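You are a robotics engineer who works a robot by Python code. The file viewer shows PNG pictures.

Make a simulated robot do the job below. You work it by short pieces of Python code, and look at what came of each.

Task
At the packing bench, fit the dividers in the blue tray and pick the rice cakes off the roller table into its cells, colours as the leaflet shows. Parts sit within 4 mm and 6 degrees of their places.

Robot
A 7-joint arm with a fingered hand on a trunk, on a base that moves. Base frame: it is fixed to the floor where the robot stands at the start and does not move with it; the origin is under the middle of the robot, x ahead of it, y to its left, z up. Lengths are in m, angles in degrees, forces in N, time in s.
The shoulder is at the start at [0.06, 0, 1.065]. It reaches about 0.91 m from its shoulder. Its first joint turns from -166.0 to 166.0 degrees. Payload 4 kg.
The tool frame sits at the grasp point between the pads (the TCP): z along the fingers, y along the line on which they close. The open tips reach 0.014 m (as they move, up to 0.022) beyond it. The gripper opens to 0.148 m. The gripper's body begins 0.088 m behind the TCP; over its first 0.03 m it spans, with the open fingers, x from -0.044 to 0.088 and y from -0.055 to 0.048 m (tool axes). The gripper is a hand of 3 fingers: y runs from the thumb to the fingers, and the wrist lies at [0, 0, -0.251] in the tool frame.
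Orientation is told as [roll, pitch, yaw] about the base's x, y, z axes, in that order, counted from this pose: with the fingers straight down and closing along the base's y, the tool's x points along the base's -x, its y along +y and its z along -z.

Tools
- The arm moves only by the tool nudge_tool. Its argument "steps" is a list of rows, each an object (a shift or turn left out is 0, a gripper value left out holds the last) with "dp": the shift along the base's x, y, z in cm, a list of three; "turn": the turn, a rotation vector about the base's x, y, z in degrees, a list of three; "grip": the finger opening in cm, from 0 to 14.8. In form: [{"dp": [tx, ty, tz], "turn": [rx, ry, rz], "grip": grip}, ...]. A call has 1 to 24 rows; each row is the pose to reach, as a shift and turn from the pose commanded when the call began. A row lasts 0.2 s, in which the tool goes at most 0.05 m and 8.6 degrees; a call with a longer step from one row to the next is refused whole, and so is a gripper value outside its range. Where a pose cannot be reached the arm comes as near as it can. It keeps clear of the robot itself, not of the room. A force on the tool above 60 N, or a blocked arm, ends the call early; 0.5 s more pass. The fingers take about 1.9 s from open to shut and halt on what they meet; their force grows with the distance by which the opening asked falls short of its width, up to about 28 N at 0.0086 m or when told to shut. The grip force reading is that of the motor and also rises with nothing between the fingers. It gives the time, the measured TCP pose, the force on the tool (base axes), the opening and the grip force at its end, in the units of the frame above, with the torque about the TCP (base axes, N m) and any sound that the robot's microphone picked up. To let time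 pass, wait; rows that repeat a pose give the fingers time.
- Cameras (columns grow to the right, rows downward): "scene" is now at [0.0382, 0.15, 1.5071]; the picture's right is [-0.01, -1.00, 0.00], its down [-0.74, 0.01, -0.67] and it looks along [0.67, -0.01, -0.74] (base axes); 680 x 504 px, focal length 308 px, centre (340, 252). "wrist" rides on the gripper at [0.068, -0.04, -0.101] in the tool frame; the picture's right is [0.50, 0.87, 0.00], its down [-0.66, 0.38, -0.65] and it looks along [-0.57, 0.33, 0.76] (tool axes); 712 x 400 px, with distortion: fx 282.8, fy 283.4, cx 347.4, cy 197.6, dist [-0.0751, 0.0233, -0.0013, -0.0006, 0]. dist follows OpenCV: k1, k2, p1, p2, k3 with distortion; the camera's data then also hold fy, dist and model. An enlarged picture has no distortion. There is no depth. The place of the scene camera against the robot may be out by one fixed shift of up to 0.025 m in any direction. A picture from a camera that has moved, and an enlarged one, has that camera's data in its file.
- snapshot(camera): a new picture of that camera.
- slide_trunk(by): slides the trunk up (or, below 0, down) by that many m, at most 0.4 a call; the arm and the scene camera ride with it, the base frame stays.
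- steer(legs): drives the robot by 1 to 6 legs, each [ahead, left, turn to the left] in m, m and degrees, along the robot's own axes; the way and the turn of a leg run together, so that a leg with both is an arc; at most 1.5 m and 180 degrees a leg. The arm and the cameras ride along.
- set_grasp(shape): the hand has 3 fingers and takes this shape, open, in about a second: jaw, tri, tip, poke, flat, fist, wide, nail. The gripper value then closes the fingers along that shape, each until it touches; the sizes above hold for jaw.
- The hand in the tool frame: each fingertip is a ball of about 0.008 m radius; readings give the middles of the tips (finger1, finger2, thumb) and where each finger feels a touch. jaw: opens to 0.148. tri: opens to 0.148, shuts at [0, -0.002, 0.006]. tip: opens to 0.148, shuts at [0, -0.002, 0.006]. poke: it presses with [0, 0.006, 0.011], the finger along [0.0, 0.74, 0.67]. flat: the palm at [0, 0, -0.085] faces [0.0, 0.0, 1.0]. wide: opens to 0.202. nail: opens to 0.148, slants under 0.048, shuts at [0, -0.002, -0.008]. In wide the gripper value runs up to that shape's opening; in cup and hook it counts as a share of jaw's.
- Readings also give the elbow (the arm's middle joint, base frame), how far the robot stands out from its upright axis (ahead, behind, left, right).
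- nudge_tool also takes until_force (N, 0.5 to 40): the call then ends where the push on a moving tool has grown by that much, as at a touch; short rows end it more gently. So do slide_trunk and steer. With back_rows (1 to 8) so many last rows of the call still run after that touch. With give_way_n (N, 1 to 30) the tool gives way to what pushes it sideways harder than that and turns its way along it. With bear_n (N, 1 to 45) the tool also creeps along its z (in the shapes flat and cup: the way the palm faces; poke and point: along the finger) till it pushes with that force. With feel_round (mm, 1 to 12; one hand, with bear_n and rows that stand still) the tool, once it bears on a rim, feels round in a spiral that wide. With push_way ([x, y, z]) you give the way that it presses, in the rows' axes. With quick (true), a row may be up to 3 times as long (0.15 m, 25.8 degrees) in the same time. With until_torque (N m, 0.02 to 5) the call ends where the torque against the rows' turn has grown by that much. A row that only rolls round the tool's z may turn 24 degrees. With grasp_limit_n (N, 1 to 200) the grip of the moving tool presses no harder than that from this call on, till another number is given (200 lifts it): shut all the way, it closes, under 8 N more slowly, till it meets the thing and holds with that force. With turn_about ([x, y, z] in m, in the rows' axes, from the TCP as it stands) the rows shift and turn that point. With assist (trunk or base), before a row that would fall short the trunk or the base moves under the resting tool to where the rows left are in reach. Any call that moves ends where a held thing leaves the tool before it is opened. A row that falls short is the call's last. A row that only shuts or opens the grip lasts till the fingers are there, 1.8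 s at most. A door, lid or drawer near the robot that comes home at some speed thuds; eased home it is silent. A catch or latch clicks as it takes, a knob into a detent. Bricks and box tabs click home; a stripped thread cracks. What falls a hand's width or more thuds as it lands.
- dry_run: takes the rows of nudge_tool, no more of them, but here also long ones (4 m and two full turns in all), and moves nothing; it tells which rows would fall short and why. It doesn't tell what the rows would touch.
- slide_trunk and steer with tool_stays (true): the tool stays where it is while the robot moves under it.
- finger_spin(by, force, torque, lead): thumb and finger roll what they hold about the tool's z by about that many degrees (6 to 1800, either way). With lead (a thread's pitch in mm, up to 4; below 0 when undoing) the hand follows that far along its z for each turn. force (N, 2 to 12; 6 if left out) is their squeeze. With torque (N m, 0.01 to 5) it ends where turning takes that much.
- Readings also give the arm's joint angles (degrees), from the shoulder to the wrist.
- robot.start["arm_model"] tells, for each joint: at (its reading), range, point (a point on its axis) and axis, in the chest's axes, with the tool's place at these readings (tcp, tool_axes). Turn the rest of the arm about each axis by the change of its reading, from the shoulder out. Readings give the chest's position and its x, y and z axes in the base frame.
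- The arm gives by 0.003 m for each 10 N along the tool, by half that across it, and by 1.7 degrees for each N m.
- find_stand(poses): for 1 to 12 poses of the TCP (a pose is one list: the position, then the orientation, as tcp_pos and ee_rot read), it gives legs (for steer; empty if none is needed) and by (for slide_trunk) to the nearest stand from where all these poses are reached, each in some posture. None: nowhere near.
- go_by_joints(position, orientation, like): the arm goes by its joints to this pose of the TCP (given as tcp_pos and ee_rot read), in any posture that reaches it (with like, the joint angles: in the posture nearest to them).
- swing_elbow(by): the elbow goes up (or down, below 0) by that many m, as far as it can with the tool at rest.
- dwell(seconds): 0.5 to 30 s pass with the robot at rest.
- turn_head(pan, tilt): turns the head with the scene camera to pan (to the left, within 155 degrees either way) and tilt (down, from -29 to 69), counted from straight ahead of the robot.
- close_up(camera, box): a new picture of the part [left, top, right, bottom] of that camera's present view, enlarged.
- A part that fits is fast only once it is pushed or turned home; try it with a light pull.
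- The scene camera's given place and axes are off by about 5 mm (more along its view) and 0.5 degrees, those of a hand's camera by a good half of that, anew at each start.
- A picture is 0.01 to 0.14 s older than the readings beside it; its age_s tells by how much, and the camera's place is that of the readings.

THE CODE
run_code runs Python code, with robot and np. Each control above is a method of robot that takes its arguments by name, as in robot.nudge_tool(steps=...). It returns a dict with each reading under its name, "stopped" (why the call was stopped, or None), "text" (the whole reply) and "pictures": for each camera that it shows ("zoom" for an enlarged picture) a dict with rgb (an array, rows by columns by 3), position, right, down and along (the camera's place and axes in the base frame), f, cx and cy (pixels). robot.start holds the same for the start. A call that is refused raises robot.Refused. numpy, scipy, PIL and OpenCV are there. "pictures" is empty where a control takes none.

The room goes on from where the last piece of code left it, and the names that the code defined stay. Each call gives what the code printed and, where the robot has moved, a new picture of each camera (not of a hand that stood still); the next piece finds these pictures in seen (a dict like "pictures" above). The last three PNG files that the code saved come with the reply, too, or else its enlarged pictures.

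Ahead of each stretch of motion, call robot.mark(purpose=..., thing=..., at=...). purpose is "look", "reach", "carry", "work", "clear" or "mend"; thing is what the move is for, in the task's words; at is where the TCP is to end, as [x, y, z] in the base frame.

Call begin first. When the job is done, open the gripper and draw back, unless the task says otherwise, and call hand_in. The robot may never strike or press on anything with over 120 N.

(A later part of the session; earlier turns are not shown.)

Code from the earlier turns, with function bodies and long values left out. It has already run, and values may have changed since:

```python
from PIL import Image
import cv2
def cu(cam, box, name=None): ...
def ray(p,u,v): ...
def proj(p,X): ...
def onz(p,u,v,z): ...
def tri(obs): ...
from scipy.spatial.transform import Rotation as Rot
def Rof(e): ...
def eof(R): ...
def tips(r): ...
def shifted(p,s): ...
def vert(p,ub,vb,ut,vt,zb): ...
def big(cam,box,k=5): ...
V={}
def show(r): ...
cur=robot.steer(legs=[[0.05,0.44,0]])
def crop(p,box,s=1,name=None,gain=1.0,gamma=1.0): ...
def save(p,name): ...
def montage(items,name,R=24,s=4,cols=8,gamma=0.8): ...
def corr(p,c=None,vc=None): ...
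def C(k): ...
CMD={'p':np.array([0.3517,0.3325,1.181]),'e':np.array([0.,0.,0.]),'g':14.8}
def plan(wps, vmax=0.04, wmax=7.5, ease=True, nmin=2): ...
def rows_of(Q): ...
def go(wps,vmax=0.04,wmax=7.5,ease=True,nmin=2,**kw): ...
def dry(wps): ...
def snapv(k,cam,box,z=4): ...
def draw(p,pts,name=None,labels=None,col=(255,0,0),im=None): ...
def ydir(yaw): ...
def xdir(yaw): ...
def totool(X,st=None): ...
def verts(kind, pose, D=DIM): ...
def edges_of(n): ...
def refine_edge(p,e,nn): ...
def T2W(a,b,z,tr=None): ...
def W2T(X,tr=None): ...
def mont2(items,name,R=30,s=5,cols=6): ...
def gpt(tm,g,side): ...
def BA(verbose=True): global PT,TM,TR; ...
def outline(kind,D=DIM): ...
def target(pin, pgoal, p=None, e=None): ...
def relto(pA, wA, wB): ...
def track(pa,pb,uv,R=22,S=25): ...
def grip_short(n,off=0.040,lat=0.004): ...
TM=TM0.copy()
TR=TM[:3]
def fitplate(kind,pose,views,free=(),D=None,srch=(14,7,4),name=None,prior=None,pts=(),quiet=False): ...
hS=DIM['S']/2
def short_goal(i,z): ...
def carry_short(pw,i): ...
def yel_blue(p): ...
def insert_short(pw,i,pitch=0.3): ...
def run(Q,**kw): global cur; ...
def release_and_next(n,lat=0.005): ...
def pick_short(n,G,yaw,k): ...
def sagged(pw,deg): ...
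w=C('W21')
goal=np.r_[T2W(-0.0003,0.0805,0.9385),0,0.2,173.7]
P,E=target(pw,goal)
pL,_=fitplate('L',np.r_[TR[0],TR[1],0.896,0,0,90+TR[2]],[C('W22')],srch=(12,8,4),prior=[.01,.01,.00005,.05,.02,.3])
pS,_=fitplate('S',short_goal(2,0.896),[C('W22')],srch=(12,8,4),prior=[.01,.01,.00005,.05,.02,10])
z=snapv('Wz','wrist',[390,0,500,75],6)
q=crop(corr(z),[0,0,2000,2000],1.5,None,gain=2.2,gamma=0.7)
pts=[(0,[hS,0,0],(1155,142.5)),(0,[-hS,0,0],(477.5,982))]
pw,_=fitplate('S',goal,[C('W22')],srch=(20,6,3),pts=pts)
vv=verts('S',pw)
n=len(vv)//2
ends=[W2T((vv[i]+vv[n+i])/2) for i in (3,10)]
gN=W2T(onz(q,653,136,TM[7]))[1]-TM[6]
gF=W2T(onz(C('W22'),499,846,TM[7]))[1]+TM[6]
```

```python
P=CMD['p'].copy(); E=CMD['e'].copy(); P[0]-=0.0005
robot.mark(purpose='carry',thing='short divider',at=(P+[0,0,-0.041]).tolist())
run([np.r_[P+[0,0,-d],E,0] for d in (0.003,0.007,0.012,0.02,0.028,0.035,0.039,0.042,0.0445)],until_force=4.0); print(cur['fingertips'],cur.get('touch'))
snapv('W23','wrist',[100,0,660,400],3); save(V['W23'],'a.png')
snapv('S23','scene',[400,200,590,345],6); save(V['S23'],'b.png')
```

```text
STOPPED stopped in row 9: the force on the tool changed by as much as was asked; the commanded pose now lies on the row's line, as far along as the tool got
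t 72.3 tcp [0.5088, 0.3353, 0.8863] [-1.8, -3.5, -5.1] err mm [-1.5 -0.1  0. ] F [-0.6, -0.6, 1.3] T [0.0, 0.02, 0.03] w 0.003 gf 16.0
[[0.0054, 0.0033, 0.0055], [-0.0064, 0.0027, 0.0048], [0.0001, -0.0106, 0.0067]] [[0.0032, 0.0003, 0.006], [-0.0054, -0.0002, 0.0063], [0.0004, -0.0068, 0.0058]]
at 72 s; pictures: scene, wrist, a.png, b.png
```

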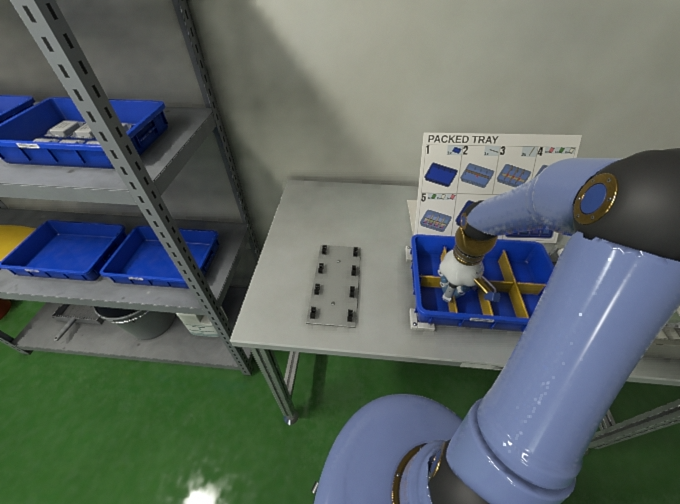

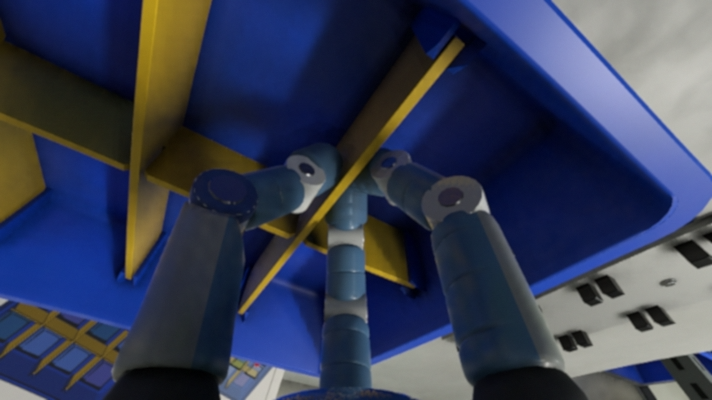

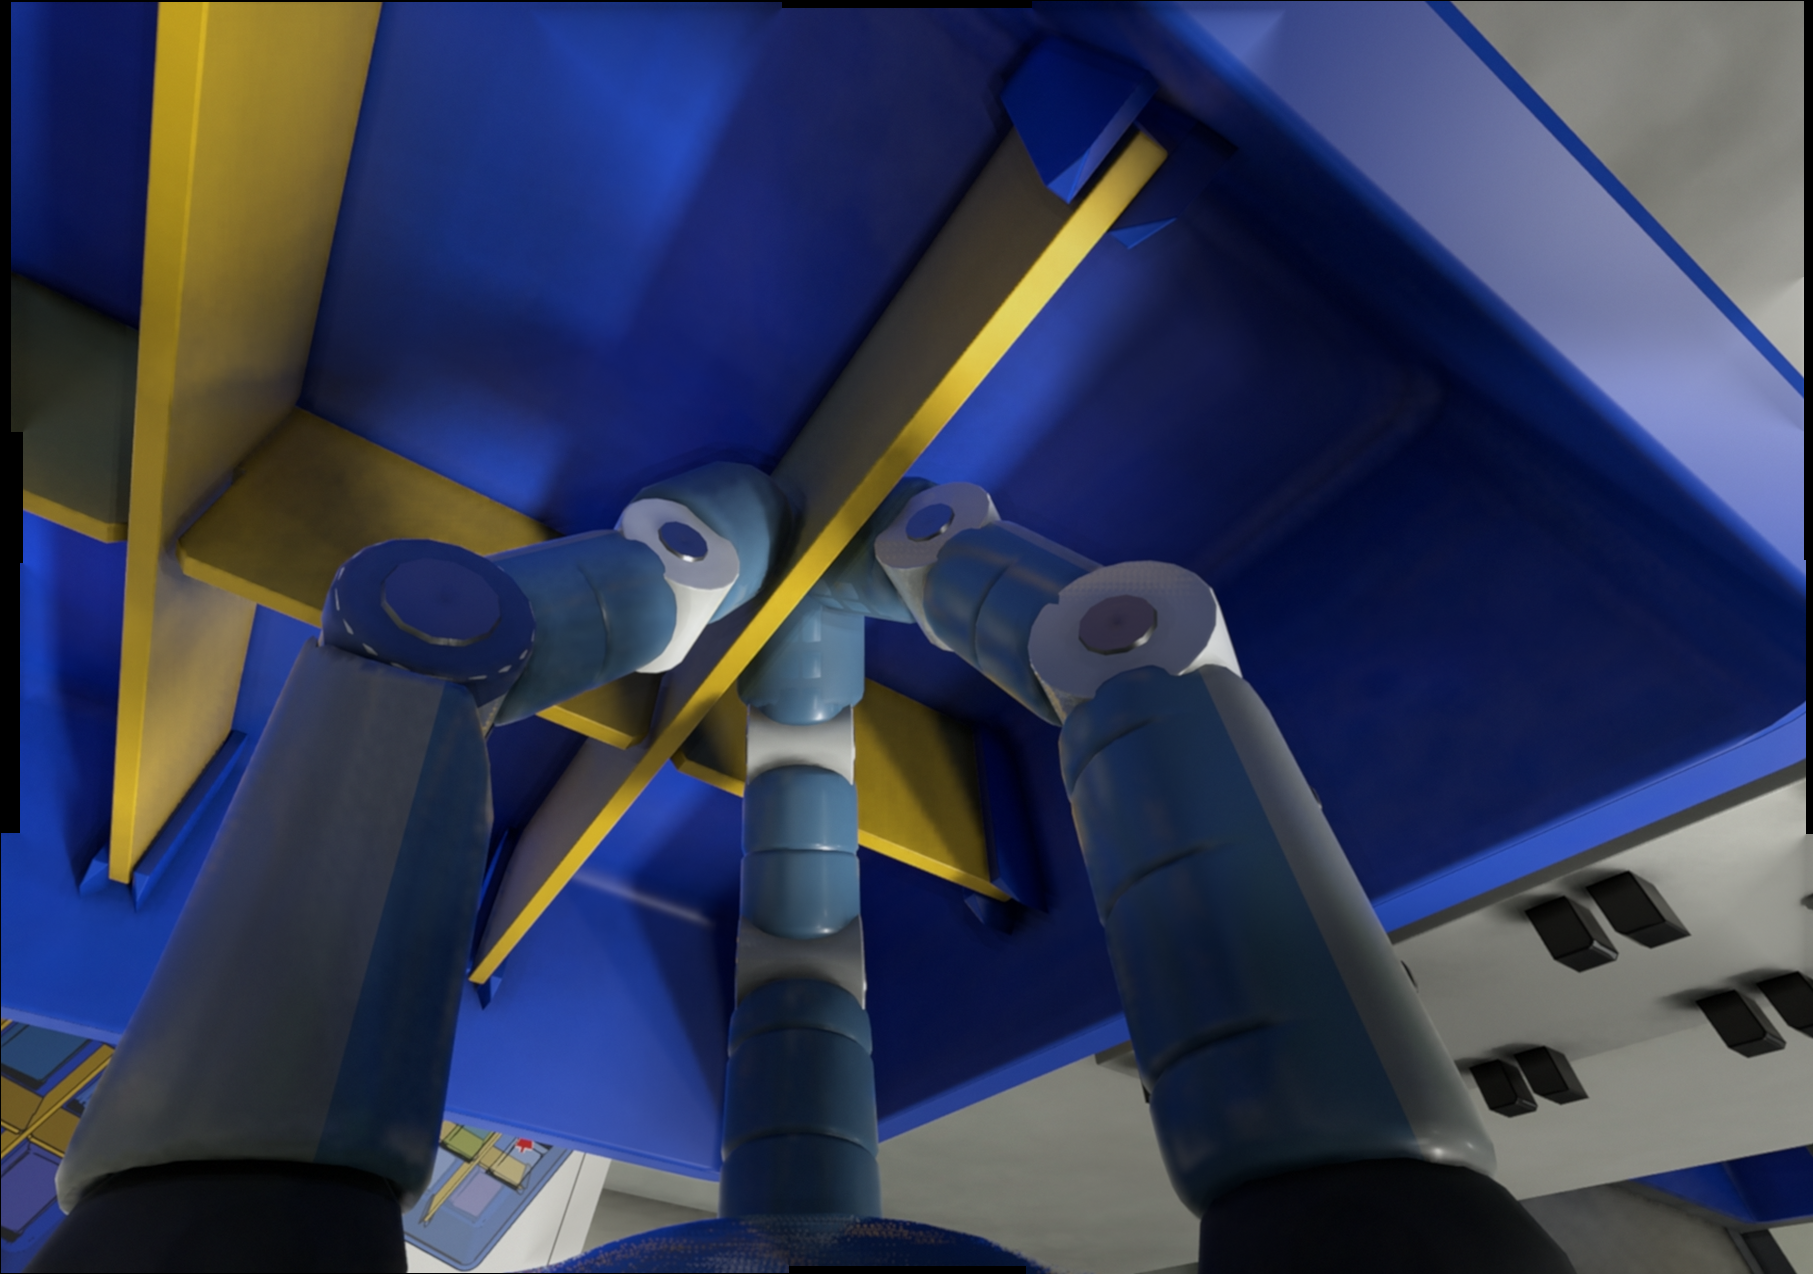

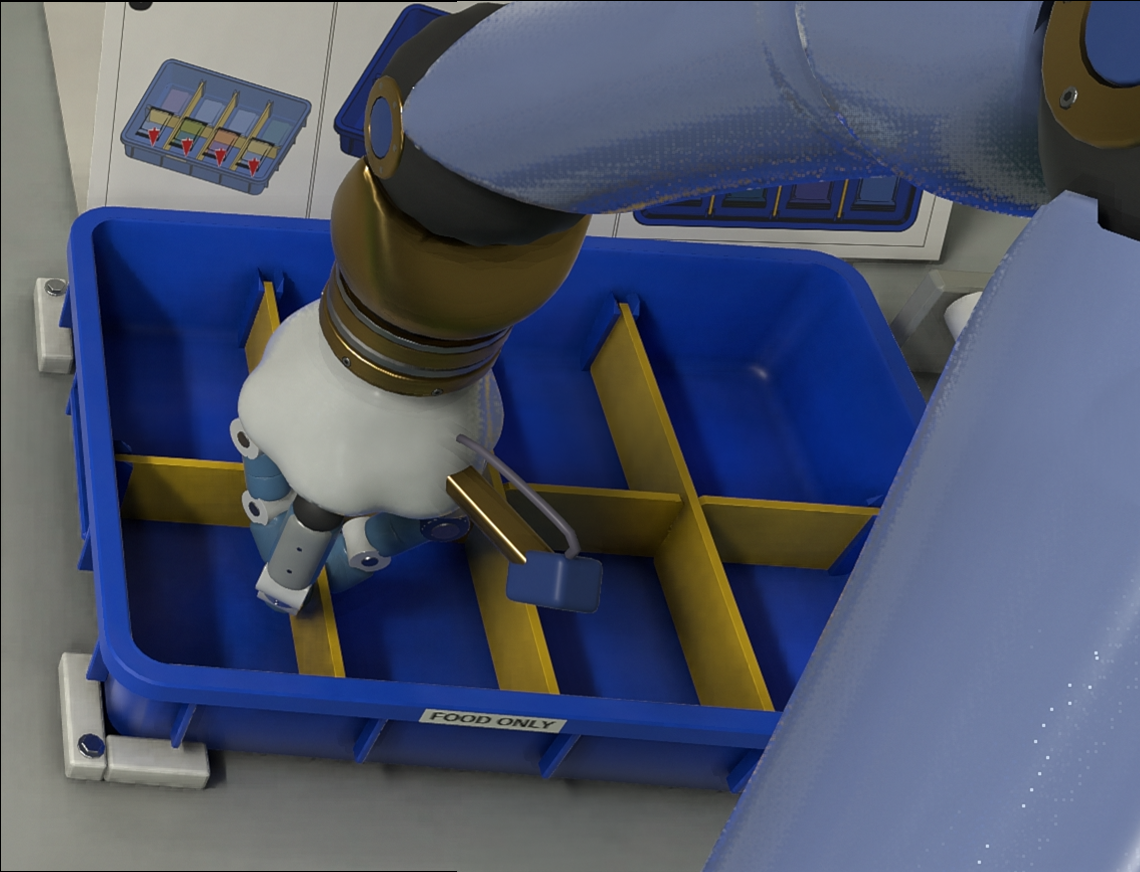

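```python
def rect(p,c,yaw,z,ha,hb,res=0.00025):
    # top view: up = along yaw, left = +90 deg
    a=np.arange(ha,-ha,-res)-res/2; b=np.arange(hb,-hb,-res)-res/2; A,B=np.meshgrid(a,b,indexing='ij'); co,si=np.cos(np.radians(yaw)),np.sin(np.radians(yaw))
    X=np.stack([c[0]+co*A-si*B,c[1]+si*A+co*B,np.full_like(A,z)],-1).reshape(-1,3); uv=(proj(p,X)-0.5).astype(np.float32).reshape(*A.shape,2)
    return cv2.remap(p['rgb'],uv[...,0],uv[...,1],cv2.INTER_CUBIC)
PC={'n1':[(236,303),(345,322),(333,469),(215,445)],'n2':[(402,342),(514,350),(544,505),(423,495)],'n3':[(563,375),(677,377),(736,538),(613,536)],
'f1':[(199,156),(299,158),(321,284),(215,281)],'f2':[(372,165),(472,176),(488,301),(379,290)],'f3':[(541,156),(643,167),(668,292),(556,280)],'f4':[(710,191),(811,190),(883,319),(773,322)]}
def pose4(X):
    X=np.array(X); c=X.mean(0); d=(X[0]+X[1]-X[2]-X[3])/2; w=(X[0]+X[3]-X[1]-X[2])/2
    e=d[:2]*1.0+np.array([w[1],-w[0]])*0.6
    return np.r_[c[:2],np.degrees(np.arctan2(e[1],e[0]))],np.linalg.norm(d),np.linalg.norm(w)
PK={}
for n,L in PC.items():
    PK[n],l,w_=pose4([onz(C('S0'),u+1300,v+50,0.9215) for u,v in L]); print(n,PK[n],round(l,4),round(w_,4))
X=[onz(C('W0'),u,v,0.9215) for u,v in [(234,375),(276,118),(76,14)]]; print(X,(X[0]+X[2])/2)
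d=X[0]-X[1]; PK['n4']=np.r_[((X[0]+X[2])/2)[:2],np.degrees(np.arctan2(d[1],d[0]))]; print(PK['n4'])
ims=[]
for v in ('S0','W0'):
    row=[]
    for n,z in (('n2',0.9215),('n2',0.932),('n3',0.9215),('n3',0.932),('n4',0.9215),('f1',0.932)):
        im=rect(C(v),PK[n][:2],PK[n][2],z,0.055,0.038).copy()
        for k in range(-5,6): cv2.line(im,(152+k*40,0),(152+k*40,8),(255,0,0),1); cv2.line(im,(0,220+k*40),(8,220+k*40),(255,0,0),1)
        cv2.drawMarker(im,(152,220),(255,0,0),0,10); row.append(im)
    ims.append(np.hstack(row))
Image.fromarray(np.vstack(ims)).save('a.png')
crop(V['S12'],[620,10,960,240],1); z=cu('scene',[505,200,562,242]); crop(V['S8'],[620,10,980,240],3,'b.png');
```

```text
n1 [  0.4576  -0.0236 -15.0834] 0.0871 0.0533
n2 [ 0.4345 -0.1071 -6.8957] 0.0868 0.0531
n3 [ 0.415  -0.1827 -2.7697] 0.0871 0.0537
f1 [ 0.563  -0.03   -3.1422] 0.0883 0.0534
f2 [ 0.5524 -0.1159 -9.7379] 0.0875 0.0527
f3 [  0.5573  -0.2078 -10.8592] 0.0884 0.0536
f4 [ 0.5341 -0.2984 -0.3028] 0.0875 0.0541
[array([ 0.4667, -0.2529,  0.9215]), array([ 0.3817, -0.258 ,  0.9215]), array([ 0.3832, -0.3105,  0.9215])] [ 0.4249 -0.2817  0.9215]
[ 0.4249 -0.2817  3.4185]
at 72 s; pictures: a.png, b.png
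```

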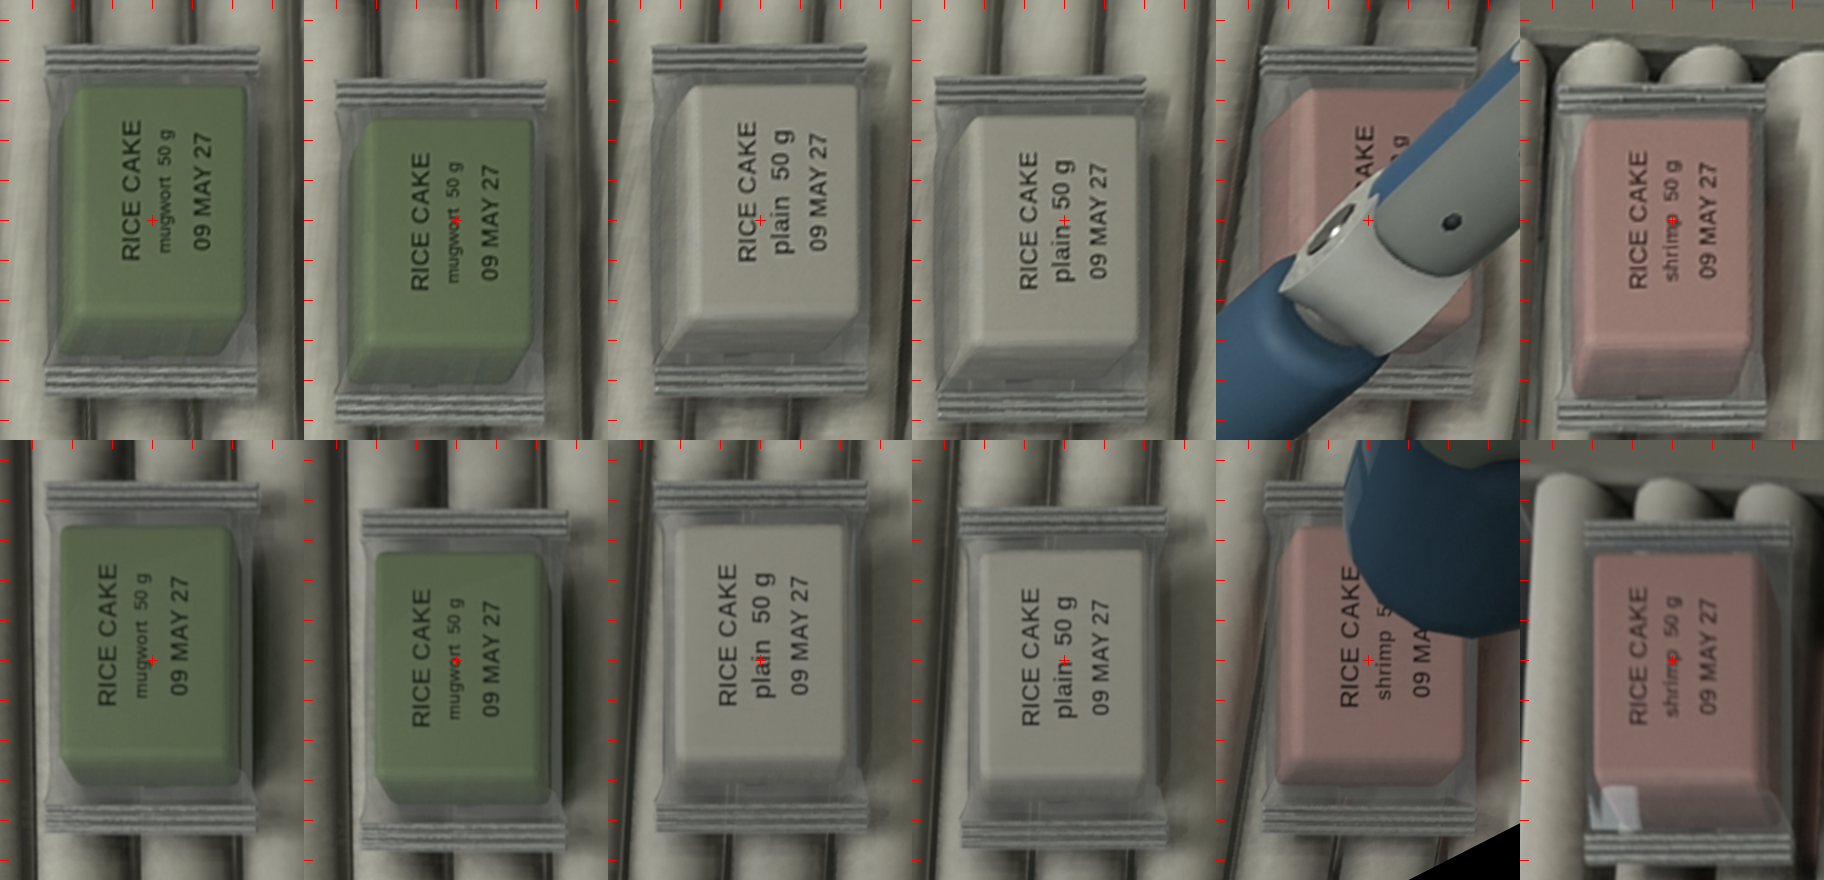

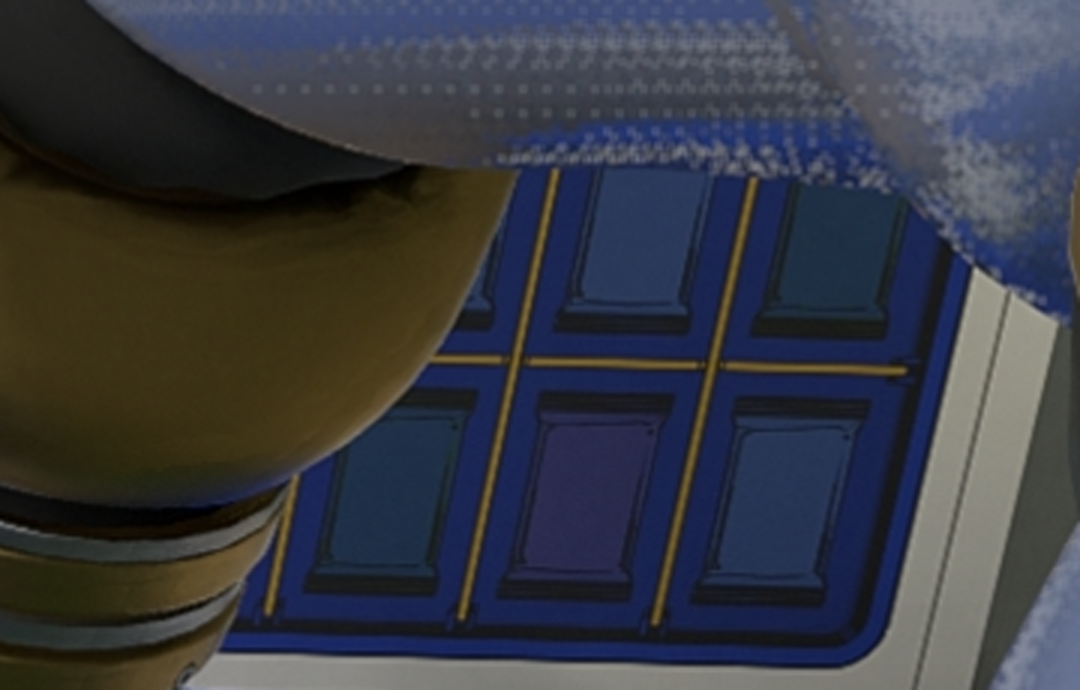

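```python
p0=CMD['p'].copy(); e0=CMD['e'].copy()
robot.mark(purpose='clear',thing='short divider',at=(p0+[0,0,0.06]).tolist())
run([np.r_[p0,e0,2.0]])
robot.mark(purpose='reach',thing='white rice cake',at=[0.44,-0.019,0.93])
go([(p0+[0,0,0.03],e0,2.0),(p0+[-0.005,0,0.07],e0*0.8+np.array([0,0,-105])*0.2,4),([0.474,0.335,1.0],-105,7.0)],wmax=8.2)
before=np.array(cur['chest position'])
cur=robot.steer(legs=[[-0.034,-0.35,0]]); print(cur['text'])
CMD['p']=CMD['p']+np.r_[(np.array(cur['chest position'])-before)[:2],0]; print(CMD)
snapv('S24','scene',[235,120,640,350],5); save(V['S24'],'a.png')
snapv('W24','wrist',[100,0,660,400],3); save(V['W24'],'b.png')
```

```text
t 73.6 tcp [0.5088, 0.3354, 0.8858] [-1.8, -3.5, -5.1] err mm [-1.5 -0.  -0.5] F [0.7, 1.0, 0.1] T [-0.02, 0.0, 0.02] w 0.0205 gf 0.1
t 77.0 tcp [0.4754, 0.3352, 1.0009] [0.0, -0.4, -105.1] err mm [1.4 0.2 0.9] F [0.4, -0.5, 0.6] T [-0.01, 0.04, 0.02] w 0.0681 gf 0.1
time_s: 79.6
tcp_pos: [0.4403, -0.0071, 1.0002]
ee_rot: [-0.1, -0.4, -104.7]
force: [-0.3, 0.3, 0.6]
torque: [0.04, 0.02, 0.02]
width: 0.0681
grip_force: 0.1
shape: jaw
fingertips: [[0.037, 0.0216, 0.0064], [-0.0369, 0.0209, 0.0068], [0.0, -0.0417, 0.006]]
joint angles: [26.5, 9.0, 10.1, 113.0, -2.2, 58.3, -0.3]
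elbow: [0.1606, 0.0731, 1.3908]
trunk travel left (down, up): [-0.499, 0.091]
robot x, y, heading: [0.0142, 0.107, 0.5]
stands out: [0.484, 0.3, 0.33, 0.294]
chest position: [0.0164, 0.1062, 1.0641]
chest axes: [[1.0, 0.0064, 0.0], [-0.0064, 1.0, -0.0005], [0.0, 0.0005, 1.0]]
head pan, tilt: [-0.6, 47.7]
{'p': array([ 0.4406, -0.0093,  1.    ]), 'e': array([   0.,    0., -105.]), 'g': np.float64(7.000000000000002)}
at 80 s; pictures: scene, wrist, b.png
```

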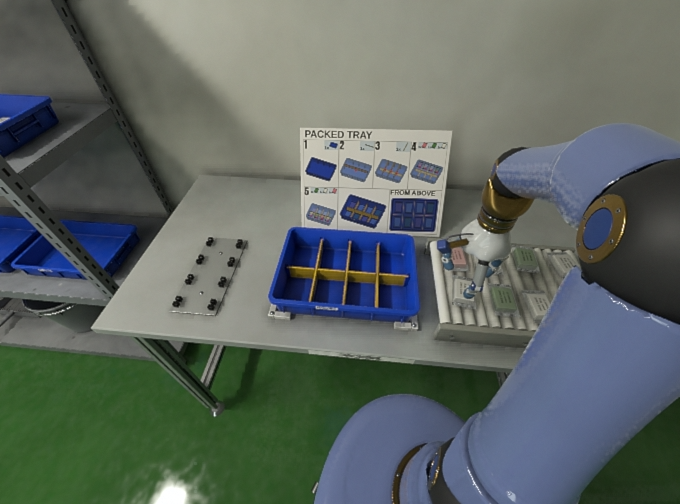

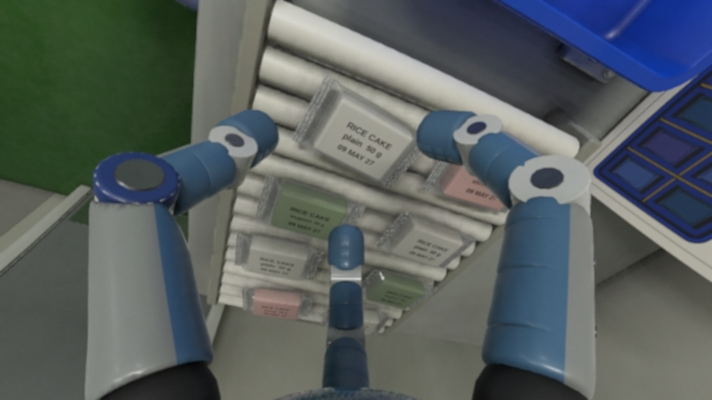

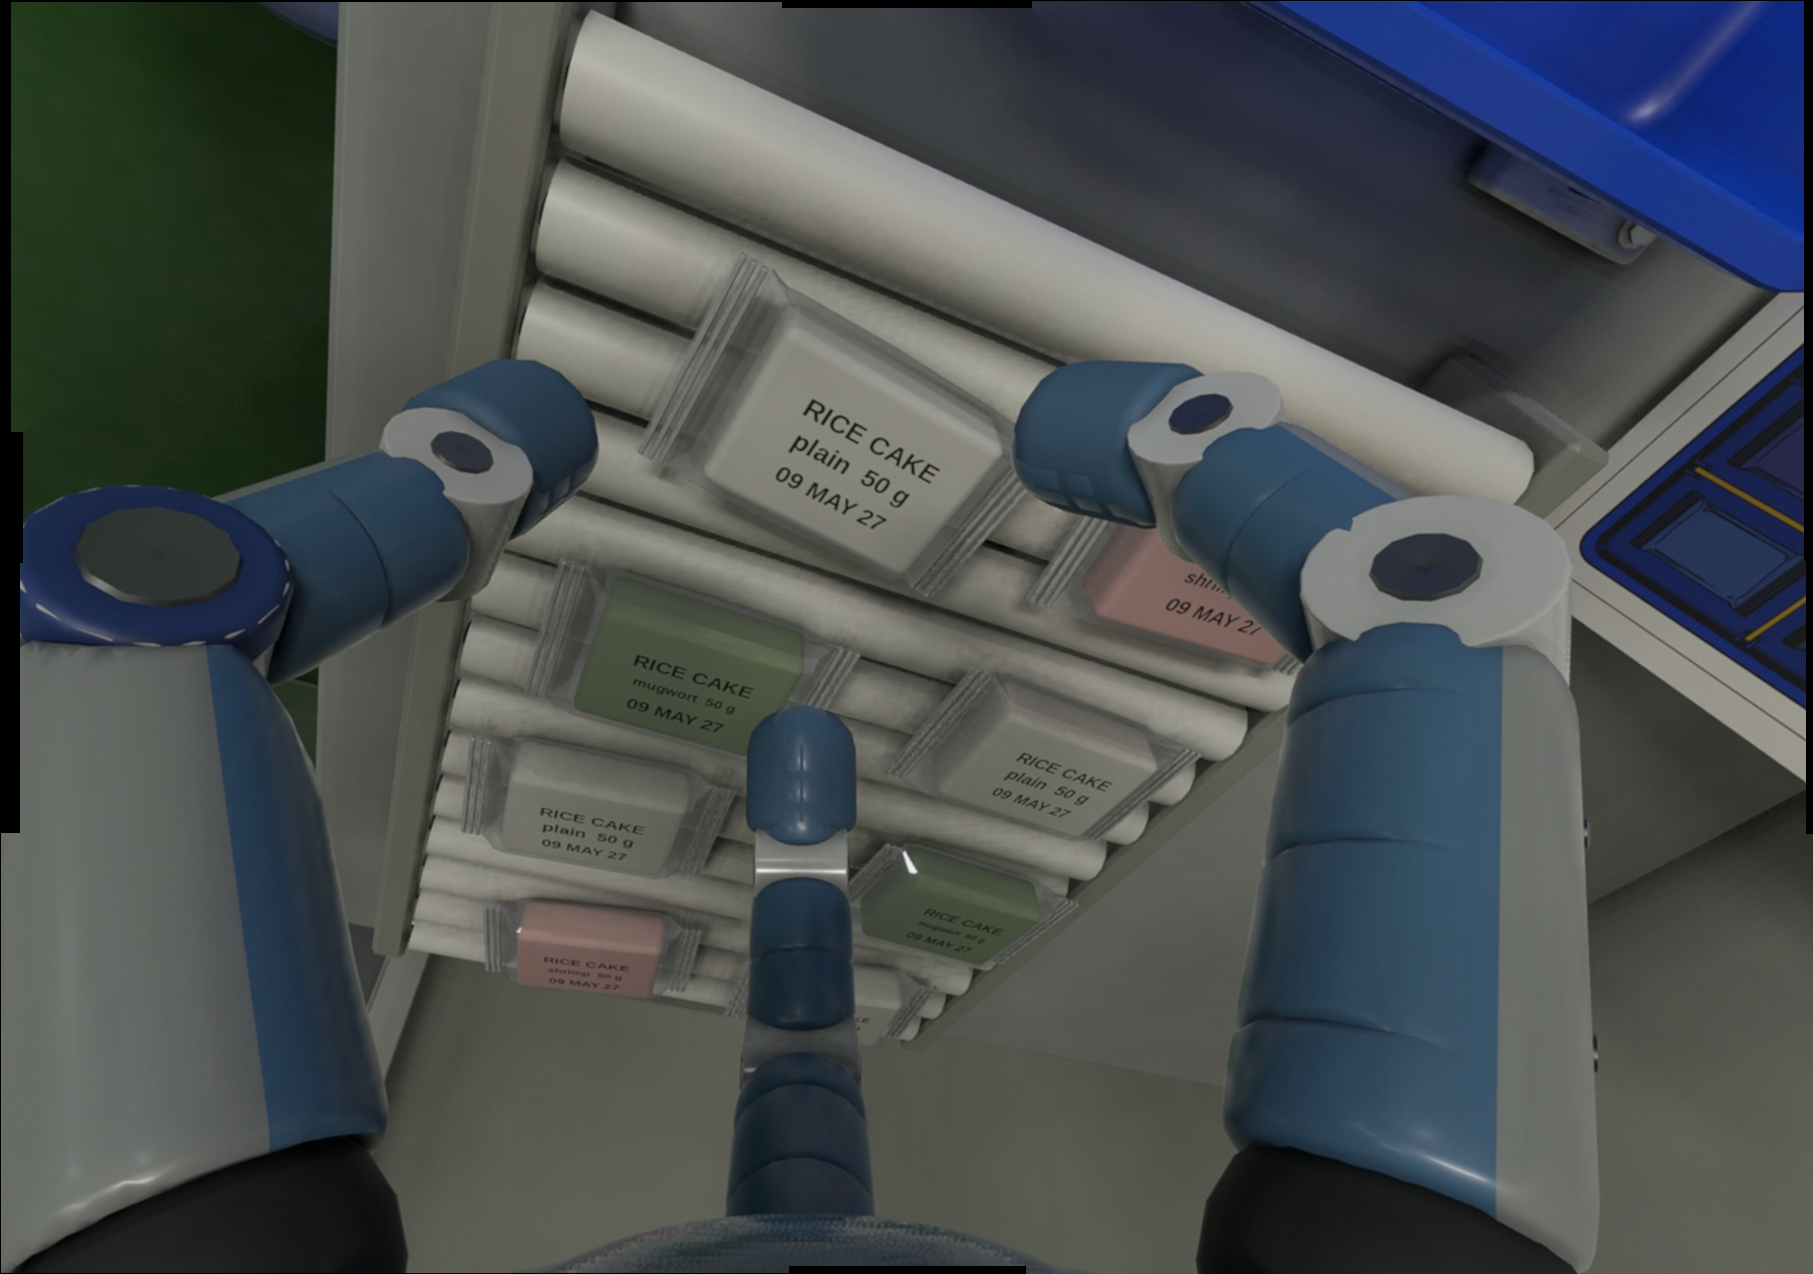

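```python
CMD['p']=np.array([0.4406,-0.0072,1.0]); CMD['e']=np.array([0,-0.2,-104.65])
w=C('W24')
for n,L in dict(n1=[None,(923,597),(639,455),(743,252)],n2=[(860,655),None,(526,694),(558,560)],n3=[(734,790),(704,877),(463,832),(466,736)],n4=[(701,931),(688,992),(485,970),(486,905)],f2=[(1203,753),(1092,840),(885,773),(970,667)]).items():
    c,si=np.cos(np.radians(PK[n][2])),np.sin(np.radians(PK[n][2]))
    for uv,(a,b) in zip(L,[(1,1),(1,-1),(-1,-1),(-1,1)]):
        if uv is None: continue
        X=np.r_[PK[n][0]+c*a*0.0435-si*b*0.0267,PK[n][1]+si*a*0.0435+c*b*0.0267,0.9215]
        print(n,(onz(w,*uv,0.9215)-X)[:2]*1000,end=' ')
    print()
print(tri([(w,639,455),(C('S0'),1633,519),(C('W0'),878,534)]),tri([(w,743,252),(C('S0'),1515,495),(C('W0'),973,617)]),tri([(w,923,597),(C('S0'),1645,372),(C('W0'),724,663)]))
snapv('S24t','scene',[260,190,450,335],6); save(V['S24t'],'a.png')
ims=[]
for v in ('S0','W0','W24'):
    for z in (0.9215,0.9325):
        im=rect(C(v),PK['n1'][:2],PK['n1'][2],z,0.055,0.038).copy()
        for k in range(-5,6): cv2.line(im,(152+k*40,0),(152+k*40,8),(255,0,0),1); cv2.line(im,(0,220+k*40),(8,220+k*40),(255,0,0),1)
        cv2.drawMarker(im,(152,220),(255,0,0),0,10); ims.append(im)
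Image.fromarray(np.hstack(ims)).save('b.png')
```

```text
n1 [-3.5143 -0.825 ] n1 [-0.8378 -0.6265] n1 [-1.083   0.1923] 
n2 [-1.6444 -1.136 ] n2 [-1.5651 -1.6132] n2 [-2.8526 -0.4651] 
n3 [-2.1953 -0.3921] n3 [ 0.8369 -2.1932] n3 [-1.2742 -1.4631] n3 [-3.583  -0.8972] 
n4 [-2.2165 -0.9956] n4 [-0.7953 -2.409 ] n4 [-3.5081 -1.2867] n4 [-1.4937  0.5646] 
f2 [ 0.1309 -1.3179] f2 [-2.1343 -2.0046] f2 [-0.9765 -1.1093] f2 [-2.0199 -0.5616] 
(array([ 0.4085, -0.0381,  0.9225]), [0.0006, 0.0006, 0.0011]) (array([0.4222, 0.0133, 0.9213]), [0.0008, 0.0005, 0.0008]) (array([ 0.4895, -0.0603,  0.9239]), [0.0013, 0.0015, 0.0007])
at 80 s; pictures: a.png, b.png
```

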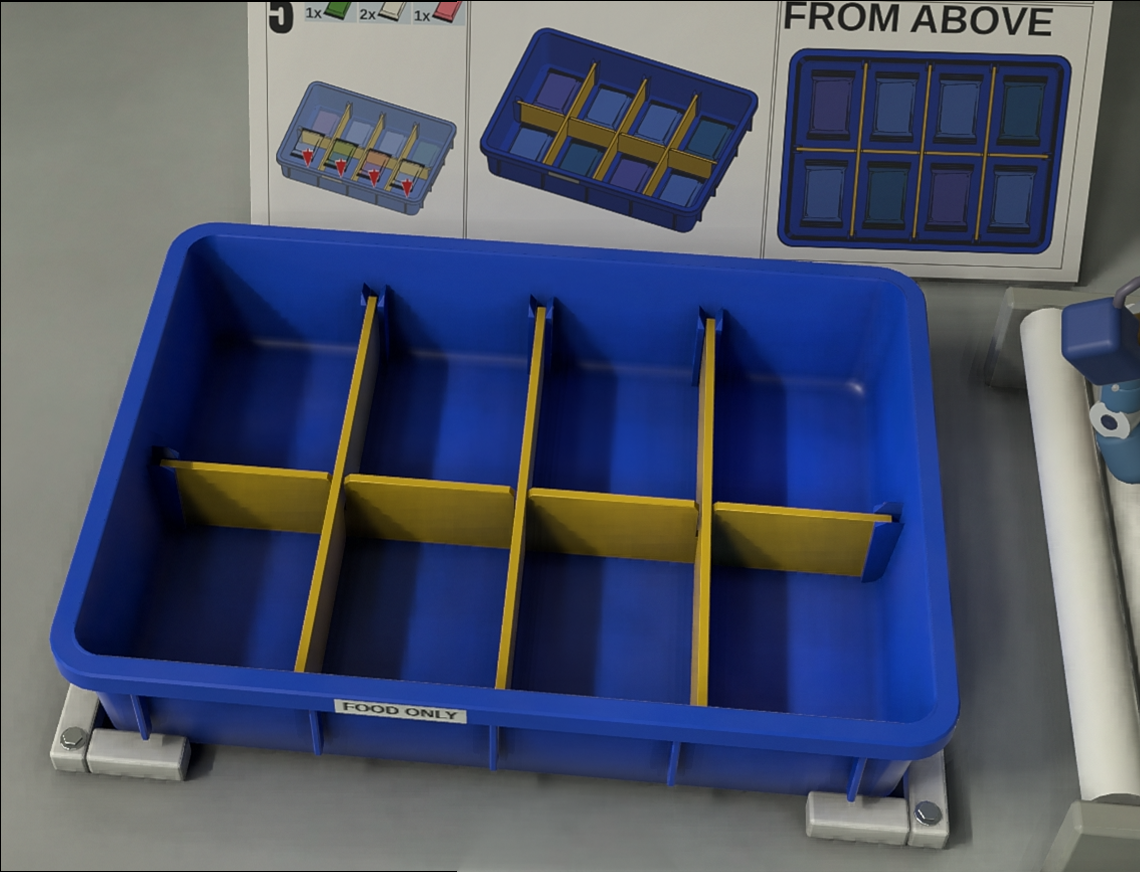

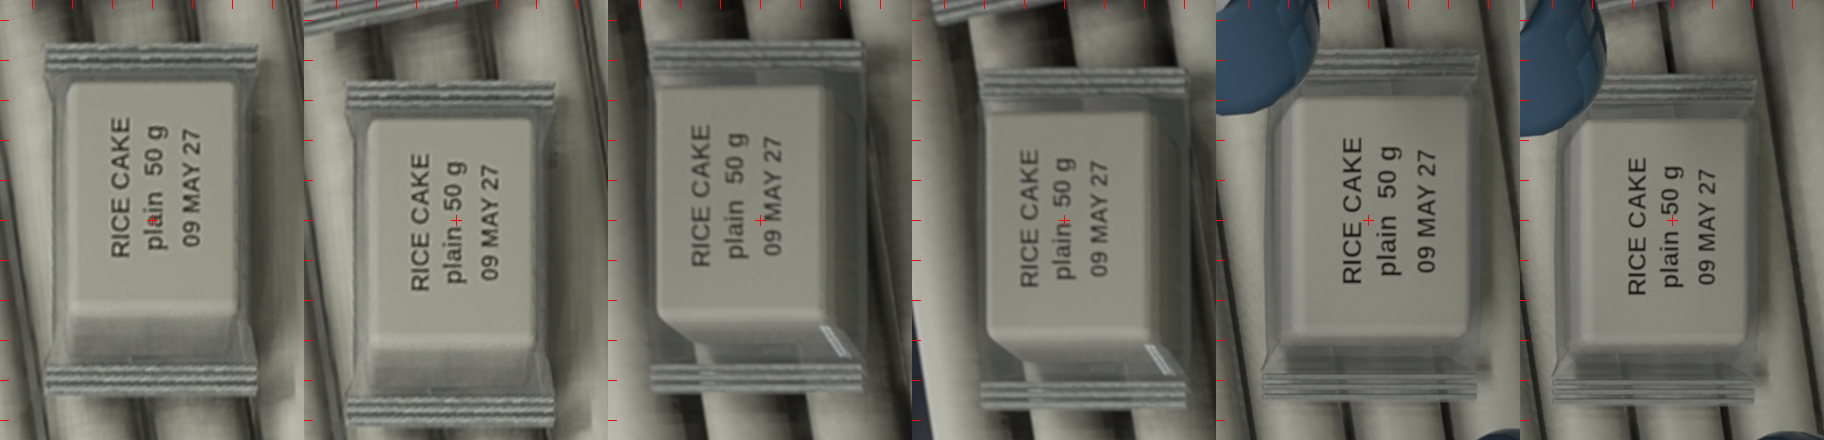

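```python
q=crop(V['S24t'],[770,40,1085,265],4,'a.png',gain=1.5,gamma=0.8)
yel=yel_blue
s=C('S24t')
pL,_=fitplate('L',np.r_[TR[0],TR[1],0.896,0,0,90+TR[2]],[s,C('S23')],srch=(10,6,3),prior=[.01,.01,.01,.1,.1,10]); print('L',W2T(pL[:3]))
for i in (1,2,3):
    pS,_=fitplate('S',short_goal(i,0.896),[s,C('S23')],srch=(10,6,3),prior=[.01,.01,.01,.3,.1,10]); print(i,W2T(pS[:3]))
for n,uv in dict(bNL=(72,738),bNR=(927,812)).items(): print(n,(onz(s,*uv,PT[n][2])-PT[n])*1000)
```

```text
fit [ 0.543   0.2476  0.8921  0.6139 -1.1171 84.7825] n [227, 127] med 0.15 p90 0.67
L [ 0.0024 -0.0008  0.8921]
fit [  0.547    0.328    0.8958  -0.0687   0.4865 173.8255] n [95, 78] med 0.22 p90 2.67
1 [-0.0023  0.0796  0.8958]
fit [  0.5392   0.2481   0.8981  -2.8322  -0.4947 173.9599] n [199, 50] med 0.29 p90 1.02
2 [-0.0015 -0.0007  0.8981]
fit [  0.5327   0.169    0.8952  -0.1825  -0.023  173.8585] n [138, 115] med 0.1 p90 0.27
3 [ 0.0005 -0.08    0.8952]
bNL [-0.1357 -0.2815  0.    ]
bNR [-0.0585  0.3856  0.    ]
at 80 s; pictures: a.png
```

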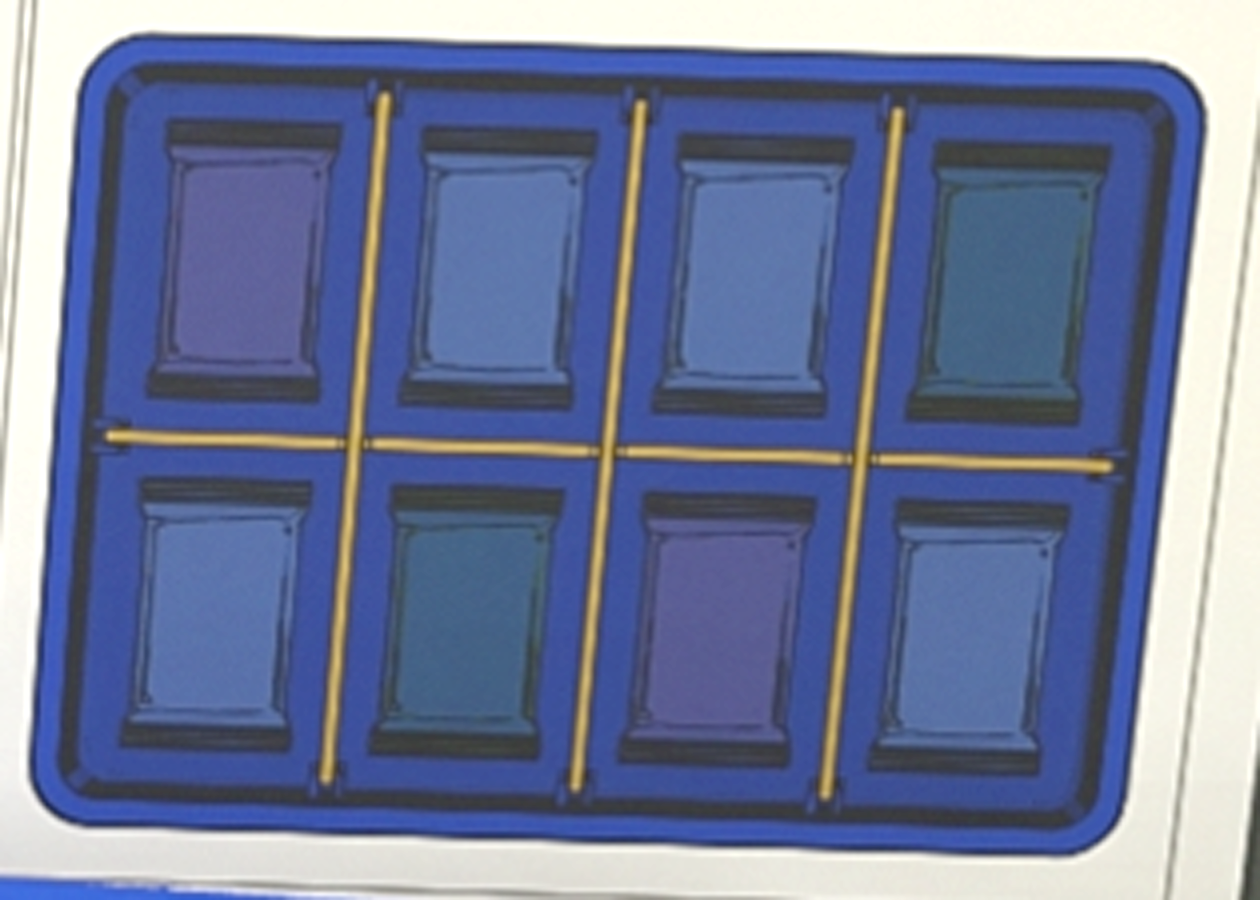

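```python
src=np.array([(385,92),(641,99),(898,107),(355,444),(607,452),(860,460),(326,785),(575,792),(825,800),(105,436),(1113,467)],float)
dst=np.array([(.1105,.0793),(.1105,0),(.1105,-.0793),(0,.0793),(0,0),(0,-.0793),(-.1105,.0793),(-.1105,0),(-.1105,-.0793),(0,.1585),(0,-.1585)])
Hh,_=cv2.findHomography(src,dst)
for L in ([(167,121),(342,125),(318,401),(146,397)],[(423,128),(598,133),(571,409),(399,404)],[(936,143),(1111,148),(1079,424),(905,419)],[(140,479),(312,484),(290,751),(120,746)],[(897,502),(1069,507),(1038,775),(868,770)]):
    X=cv2.perspectiveTransform(np.array([L],float),Hh)[0]; print(X.mean(0),X[0]-X[2])
s=C('S24t')
for g,sd,uv in [('F1',1,(365,283)),('F2',1,(531,294)),('F3',1,(700,305)),('F3',-1,(724,307))]: print(g,(W2T(onz(s,*uv,TM[7]))-W2T(gpt(TM,g,sd)))*1000)
for uv in [(373,296),(541,307),(711,319),(162,462),(892,518),(338,478),(521,492),(706,505)]: print(W2T(onz(s,*uv,0.8957)))
# print template
RES=0.00025
def hp(im):
    g=np.log(im.astype(np.float32).mean(2)+8); return cv2.GaussianBlur(g,(0,0),1.2)-cv2.GaussianBlur(g,(0,0),7)
t=rect(C('W24'),PK['n1'][:2],PK['n1'][2],0.9325,0.025,0.02); g=hp(t); m=(g<-0.12); m[:20]=0;m[-20:]=0;m[:,:25]=0;m[:,-25:]=0
for lo,hi in ((25,62),(62,98),(98,135)):
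    ys,xs=np.nonzero(m[:,lo:hi]); print(ys.min(),ys.max(),xs.min()+lo,xs.max()+lo,np.degrees(np.polyfit(ys,xs,1)[0]))
Image.fromarray(cv2.resize(t,None,fx=4,fy=4,interpolation=cv2.INTER_CUBIC)).save('a.png')
```

```text
[0.0564 0.119 ] [0.0864 0.0539]
[0.0564 0.0395] [0.0866 0.0539]
[ 0.0565 -0.1191] [0.0865 0.054 ]
[-0.0566  0.1191] [0.0865 0.0543]
[-0.0566 -0.1192] [0.0866 0.054 ]
F1 [-0.4022 -0.6945  0.    ]
F2 [-0.0363 -0.3926  0.    ]
F3 [ 0.4622 -0.5357  0.    ]
F3 [ 0.2451 -0.7847  0.    ]
[0.1099 0.0796 0.8957]
[ 0.1105 -0.0001  0.8957]
[ 0.1104 -0.0798  0.8957]
[-0.0001  0.157   0.8957]
[ 0.0001 -0.1582  0.8957]
[-0.0014  0.0792  0.8957]
[-0.0013 -0.0003  0.8957]
[-0.0006 -0.0796  0.8957]
38 174 36 53 -0.3608068806174025
46 167 68 91 -0.11613035640216794
49 164 106 123 0.2694471926468795
at 80 s; pictures: a.png
```

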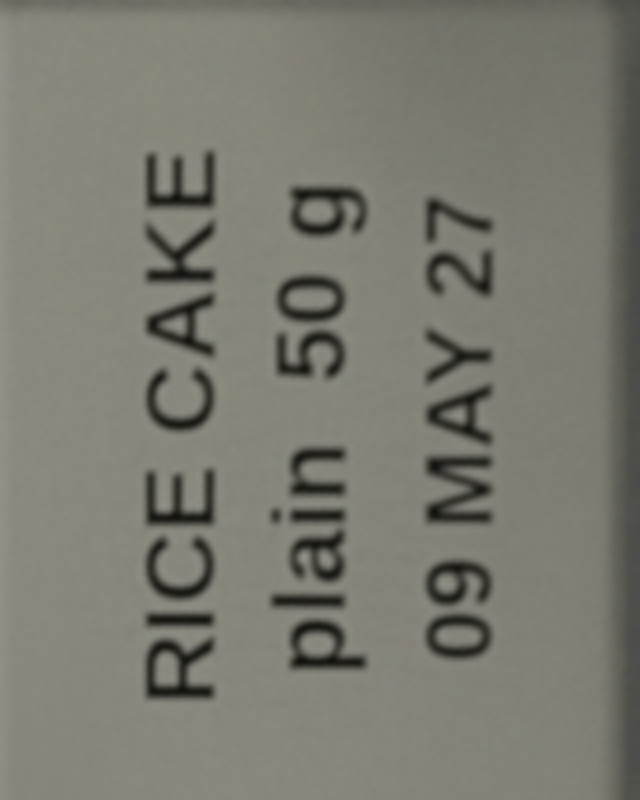

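```python
TM[1]-=0.0003; TR=TM[:3]
ZT=0.9325
c0=PK['n1'][:2]-0.0016*np.array([np.cos(np.radians(PK['n1'][2])),np.sin(np.radians(PK['n1'][2]))])
TPL=hp(rect(C('W24'),c0,PK['n1'][2],ZT,0.025,0.02))[22:-22,26:-26].copy()   # 156 x 108
TMASK=np.ones_like(TPL); TMASK[:,36:72]=0
def rect6(p,pose,ha,hb,res=RES):
    na,nb=int(round(2*ha/res)),int(round(2*hb/res)); a=ha-(np.arange(na)+0.5)*res; b=hb-(np.arange(nb)+0.5)*res; A,B=np.meshgrid(a,b,indexing='ij')
    X=pose[:3]+Rot.from_euler('xyz',pose[3:6],degrees=True).apply(np.stack([A,B,0*A],-1).reshape(-1,3)); uv=(proj(p,X)-0.5).astype(np.float32).reshape(na,nb,2)
    return cv2.remap(p['rgb'],uv[...,0],uv[...,1],cv2.INTER_CUBIC)
def vis(im):
    a=im.astype(np.float32); bad=(a[...,2]>a[...,0]*1.35+8)|((a[...,2]<0.4*a[...,0])&(a[...,0]>a[...,1]))|(a.max(2)<3)
    return 1-cv2.dilate(bad.astype(np.uint8),np.ones((13,13),np.uint8)).astype(np.float32)
def hpv(im):
    v=vis(im); g=np.log(im.astype(np.float32).mean(2)+8); lo=cv2.GaussianBlur(g*v,(0,0),7)/np.maximum(cv2.GaussianBlur(v,(0,0),7),1e-3)
    return np.clip(cv2.GaussianBlur(g,(0,0),1.2)-lo,-1.0,0.3)*v,v
def findpack(views,pose,free=(0,1,5),rng=0.014,yr=14,quiet=False):
    pose=np.array(pose,float); best=(-1,)
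    for dy in np.arange(-yr,yr+0.1,2):
        q=pose.copy(); q[5]+=dy; sc=0
        for p in views[:1]:
            g,v=hpv(rect6(p,q,0.0195+rng,0.0135+rng)); sc=sc+cv2.matchTemplate(g,TPL*TMASK,cv2.TM_CCORR)
        j,i=np.unravel_index(sc.argmax(),sc.shape)
        if sc.max()>best[0]:
            q[:3]+=Rot.from_euler('xyz',q[3:6],degrees=True).apply([rng-j*RES,rng-i*RES,0]); best=(sc.max(),q)
    pose=best[1]; free=list(free); S=np.array([1e-3]*3+[1,1,1])[free]
    for blur in (2.0,0.8):
        Ms=[hpv(rect6(p,pose,0.025,0.02))[1][22:-22,26:-26]*TMASK for p in views]; Tb=cv2.GaussianBlur(TPL,(0,0),blur)
        def f(x,det=False):
            q=pose.copy(); q[free]+=x*S; res=[]; N=[]
            for p,m in zip(views,Ms):
                g=cv2.GaussianBlur(hpv(rect6(p,q,0.025,0.02))[0],(0,0),blur)[22:-22,26:-26]*m; t=Tb*m
                g=g/max(np.linalg.norm(g),1e-6); t=t/max(np.linalg.norm(t),1e-6); res.append((g-t).ravel()); N.append(round(float((g*t).sum()),2))
            return N if det else np.concatenate(res)
        x=np.zeros(len(free))
        for it in range(8):
            r0=f(x); J=np.stack([(f(x+e*0.15)-f(x-e*0.15))/0.3 for e in np.eye(len(free))],1); dx=-np.linalg.solve(J.T@J+1e-5*np.eye(len(free)),J.T@r0); x+=np.clip(dx,-2,2)
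            if abs(dx).max()<0.02: break
        N=f(x,True); pose[free]+=x*S
    if not quiet: print('pack',pose,'ncc',N,'vis',[round(float(m.sum()/TMASK.sum()),2) for m in Ms])
    return pose
for n in PK:
    print(n)
    for v in ('S0','W0','W24'):
        findpack([C(v)],[PK[n][0],PK[n][1],ZT,0,0,PK[n][2]],rng=0.006,yr=2)
findpack([C('W24'),C('S0'),C('W0')],[*PK['n1'][:2],ZT,0,0,PK['n1'][2]],free=range(6),rng=0.006,yr=2)
```

```text
n1
pack [  0.4571  -0.0232   0.9325   0.       0.     -15.0094] ncc [0.98] vis [1.0]
pack [  0.458   -0.0238   0.9325   0.       0.     -14.9444] ncc [0.98] vis [1.0]
pack [  0.4561  -0.0232   0.9325   0.       0.     -15.0834] ncc [1.0] vis [1.0]
n2
pack [ 0.4337 -0.1066  0.9325  0.      0.     -7.1437] ncc [0.98] vis [1.0]
pack [ 0.4347 -0.1073  0.9325  0.      0.     -7.0857] ncc [0.99] vis [1.0]
pack [ 0.4325 -0.1066  0.9325  0.      0.     -7.2545] ncc [0.99] vis [1.0]
n3
pack [ 0.4145 -0.1823  0.9325  0.      0.     -2.5736] ncc [0.98] vis [1.0]
pack [ 0.4155 -0.1831  0.9325  0.      0.     -2.4979] ncc [0.99] vis [1.0]
pack [ 0.4132 -0.1823  0.9325  0.      0.     -2.698 ] ncc [0.97] vis [1.0]
f1
pack [ 0.5626 -0.0301  0.9325  0.      0.     -3.1336] ncc [0.97] vis [1.0]
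pack [ 0.5636 -0.0305  0.9325  0.      0.     -3.1148] ncc [0.95] vis [1.0]
pack [ 0.5617 -0.0304  0.9325  0.      0.     -2.8257] ncc [0.83] vis [0.58]
f2
pack [  0.5521  -0.1158   0.9325   0.       0.     -10.1408] ncc [0.97] vis [1.0]
pack [  0.5532  -0.1164   0.9325   0.       0.     -10.0963] ncc [0.96] vis [1.0]
pack [  0.5512  -0.1163   0.9325   0.       0.     -10.237 ] ncc [0.98] vis [1.0]
f3
pack [  0.5566  -0.2075   0.9325   0.       0.     -10.9243] ncc [0.97] vis [1.0]
pack [  0.5578  -0.2083   0.9325   0.       0.     -10.855 ] ncc [0.97] vis [1.0]
pack [  0.5556  -0.2083   0.9325   0.       0.     -11.0578] ncc [0.93] vis [1.0]
f4
pack [ 0.5337 -0.2982  0.9325  0.      0.      0.8624] ncc [0.97] vis [1.0]
pack [ 0.5384 -0.2902  0.9325  0.      0.      1.9859] ncc [0.25] vis [0.45]
pack [ 0.5329 -0.2995  0.9325  0.      0.      2.13  ] ncc [0.26] vis [0.58]
n4
pack [ 0.4236 -0.2804  0.9325  0.      0.      0.6938] ncc [0.27] vis [0.84]
pack [ 0.425  -0.2819  0.9325  0.      0.      2.9369] ncc [0.99] vis [0.72]
pack [ 0.4225 -0.2812  0.9325  0.      0.      2.6448] ncc [0.91] vis [1.0]
pack [  0.4558  -0.0226   0.9341   0.0685   0.3315 -14.9655] ncc [0.91, 0.91, -0.09] vis [1.0, 1.0, 1.0]
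at 80 s; pictures: none, as the robot has not moved
```

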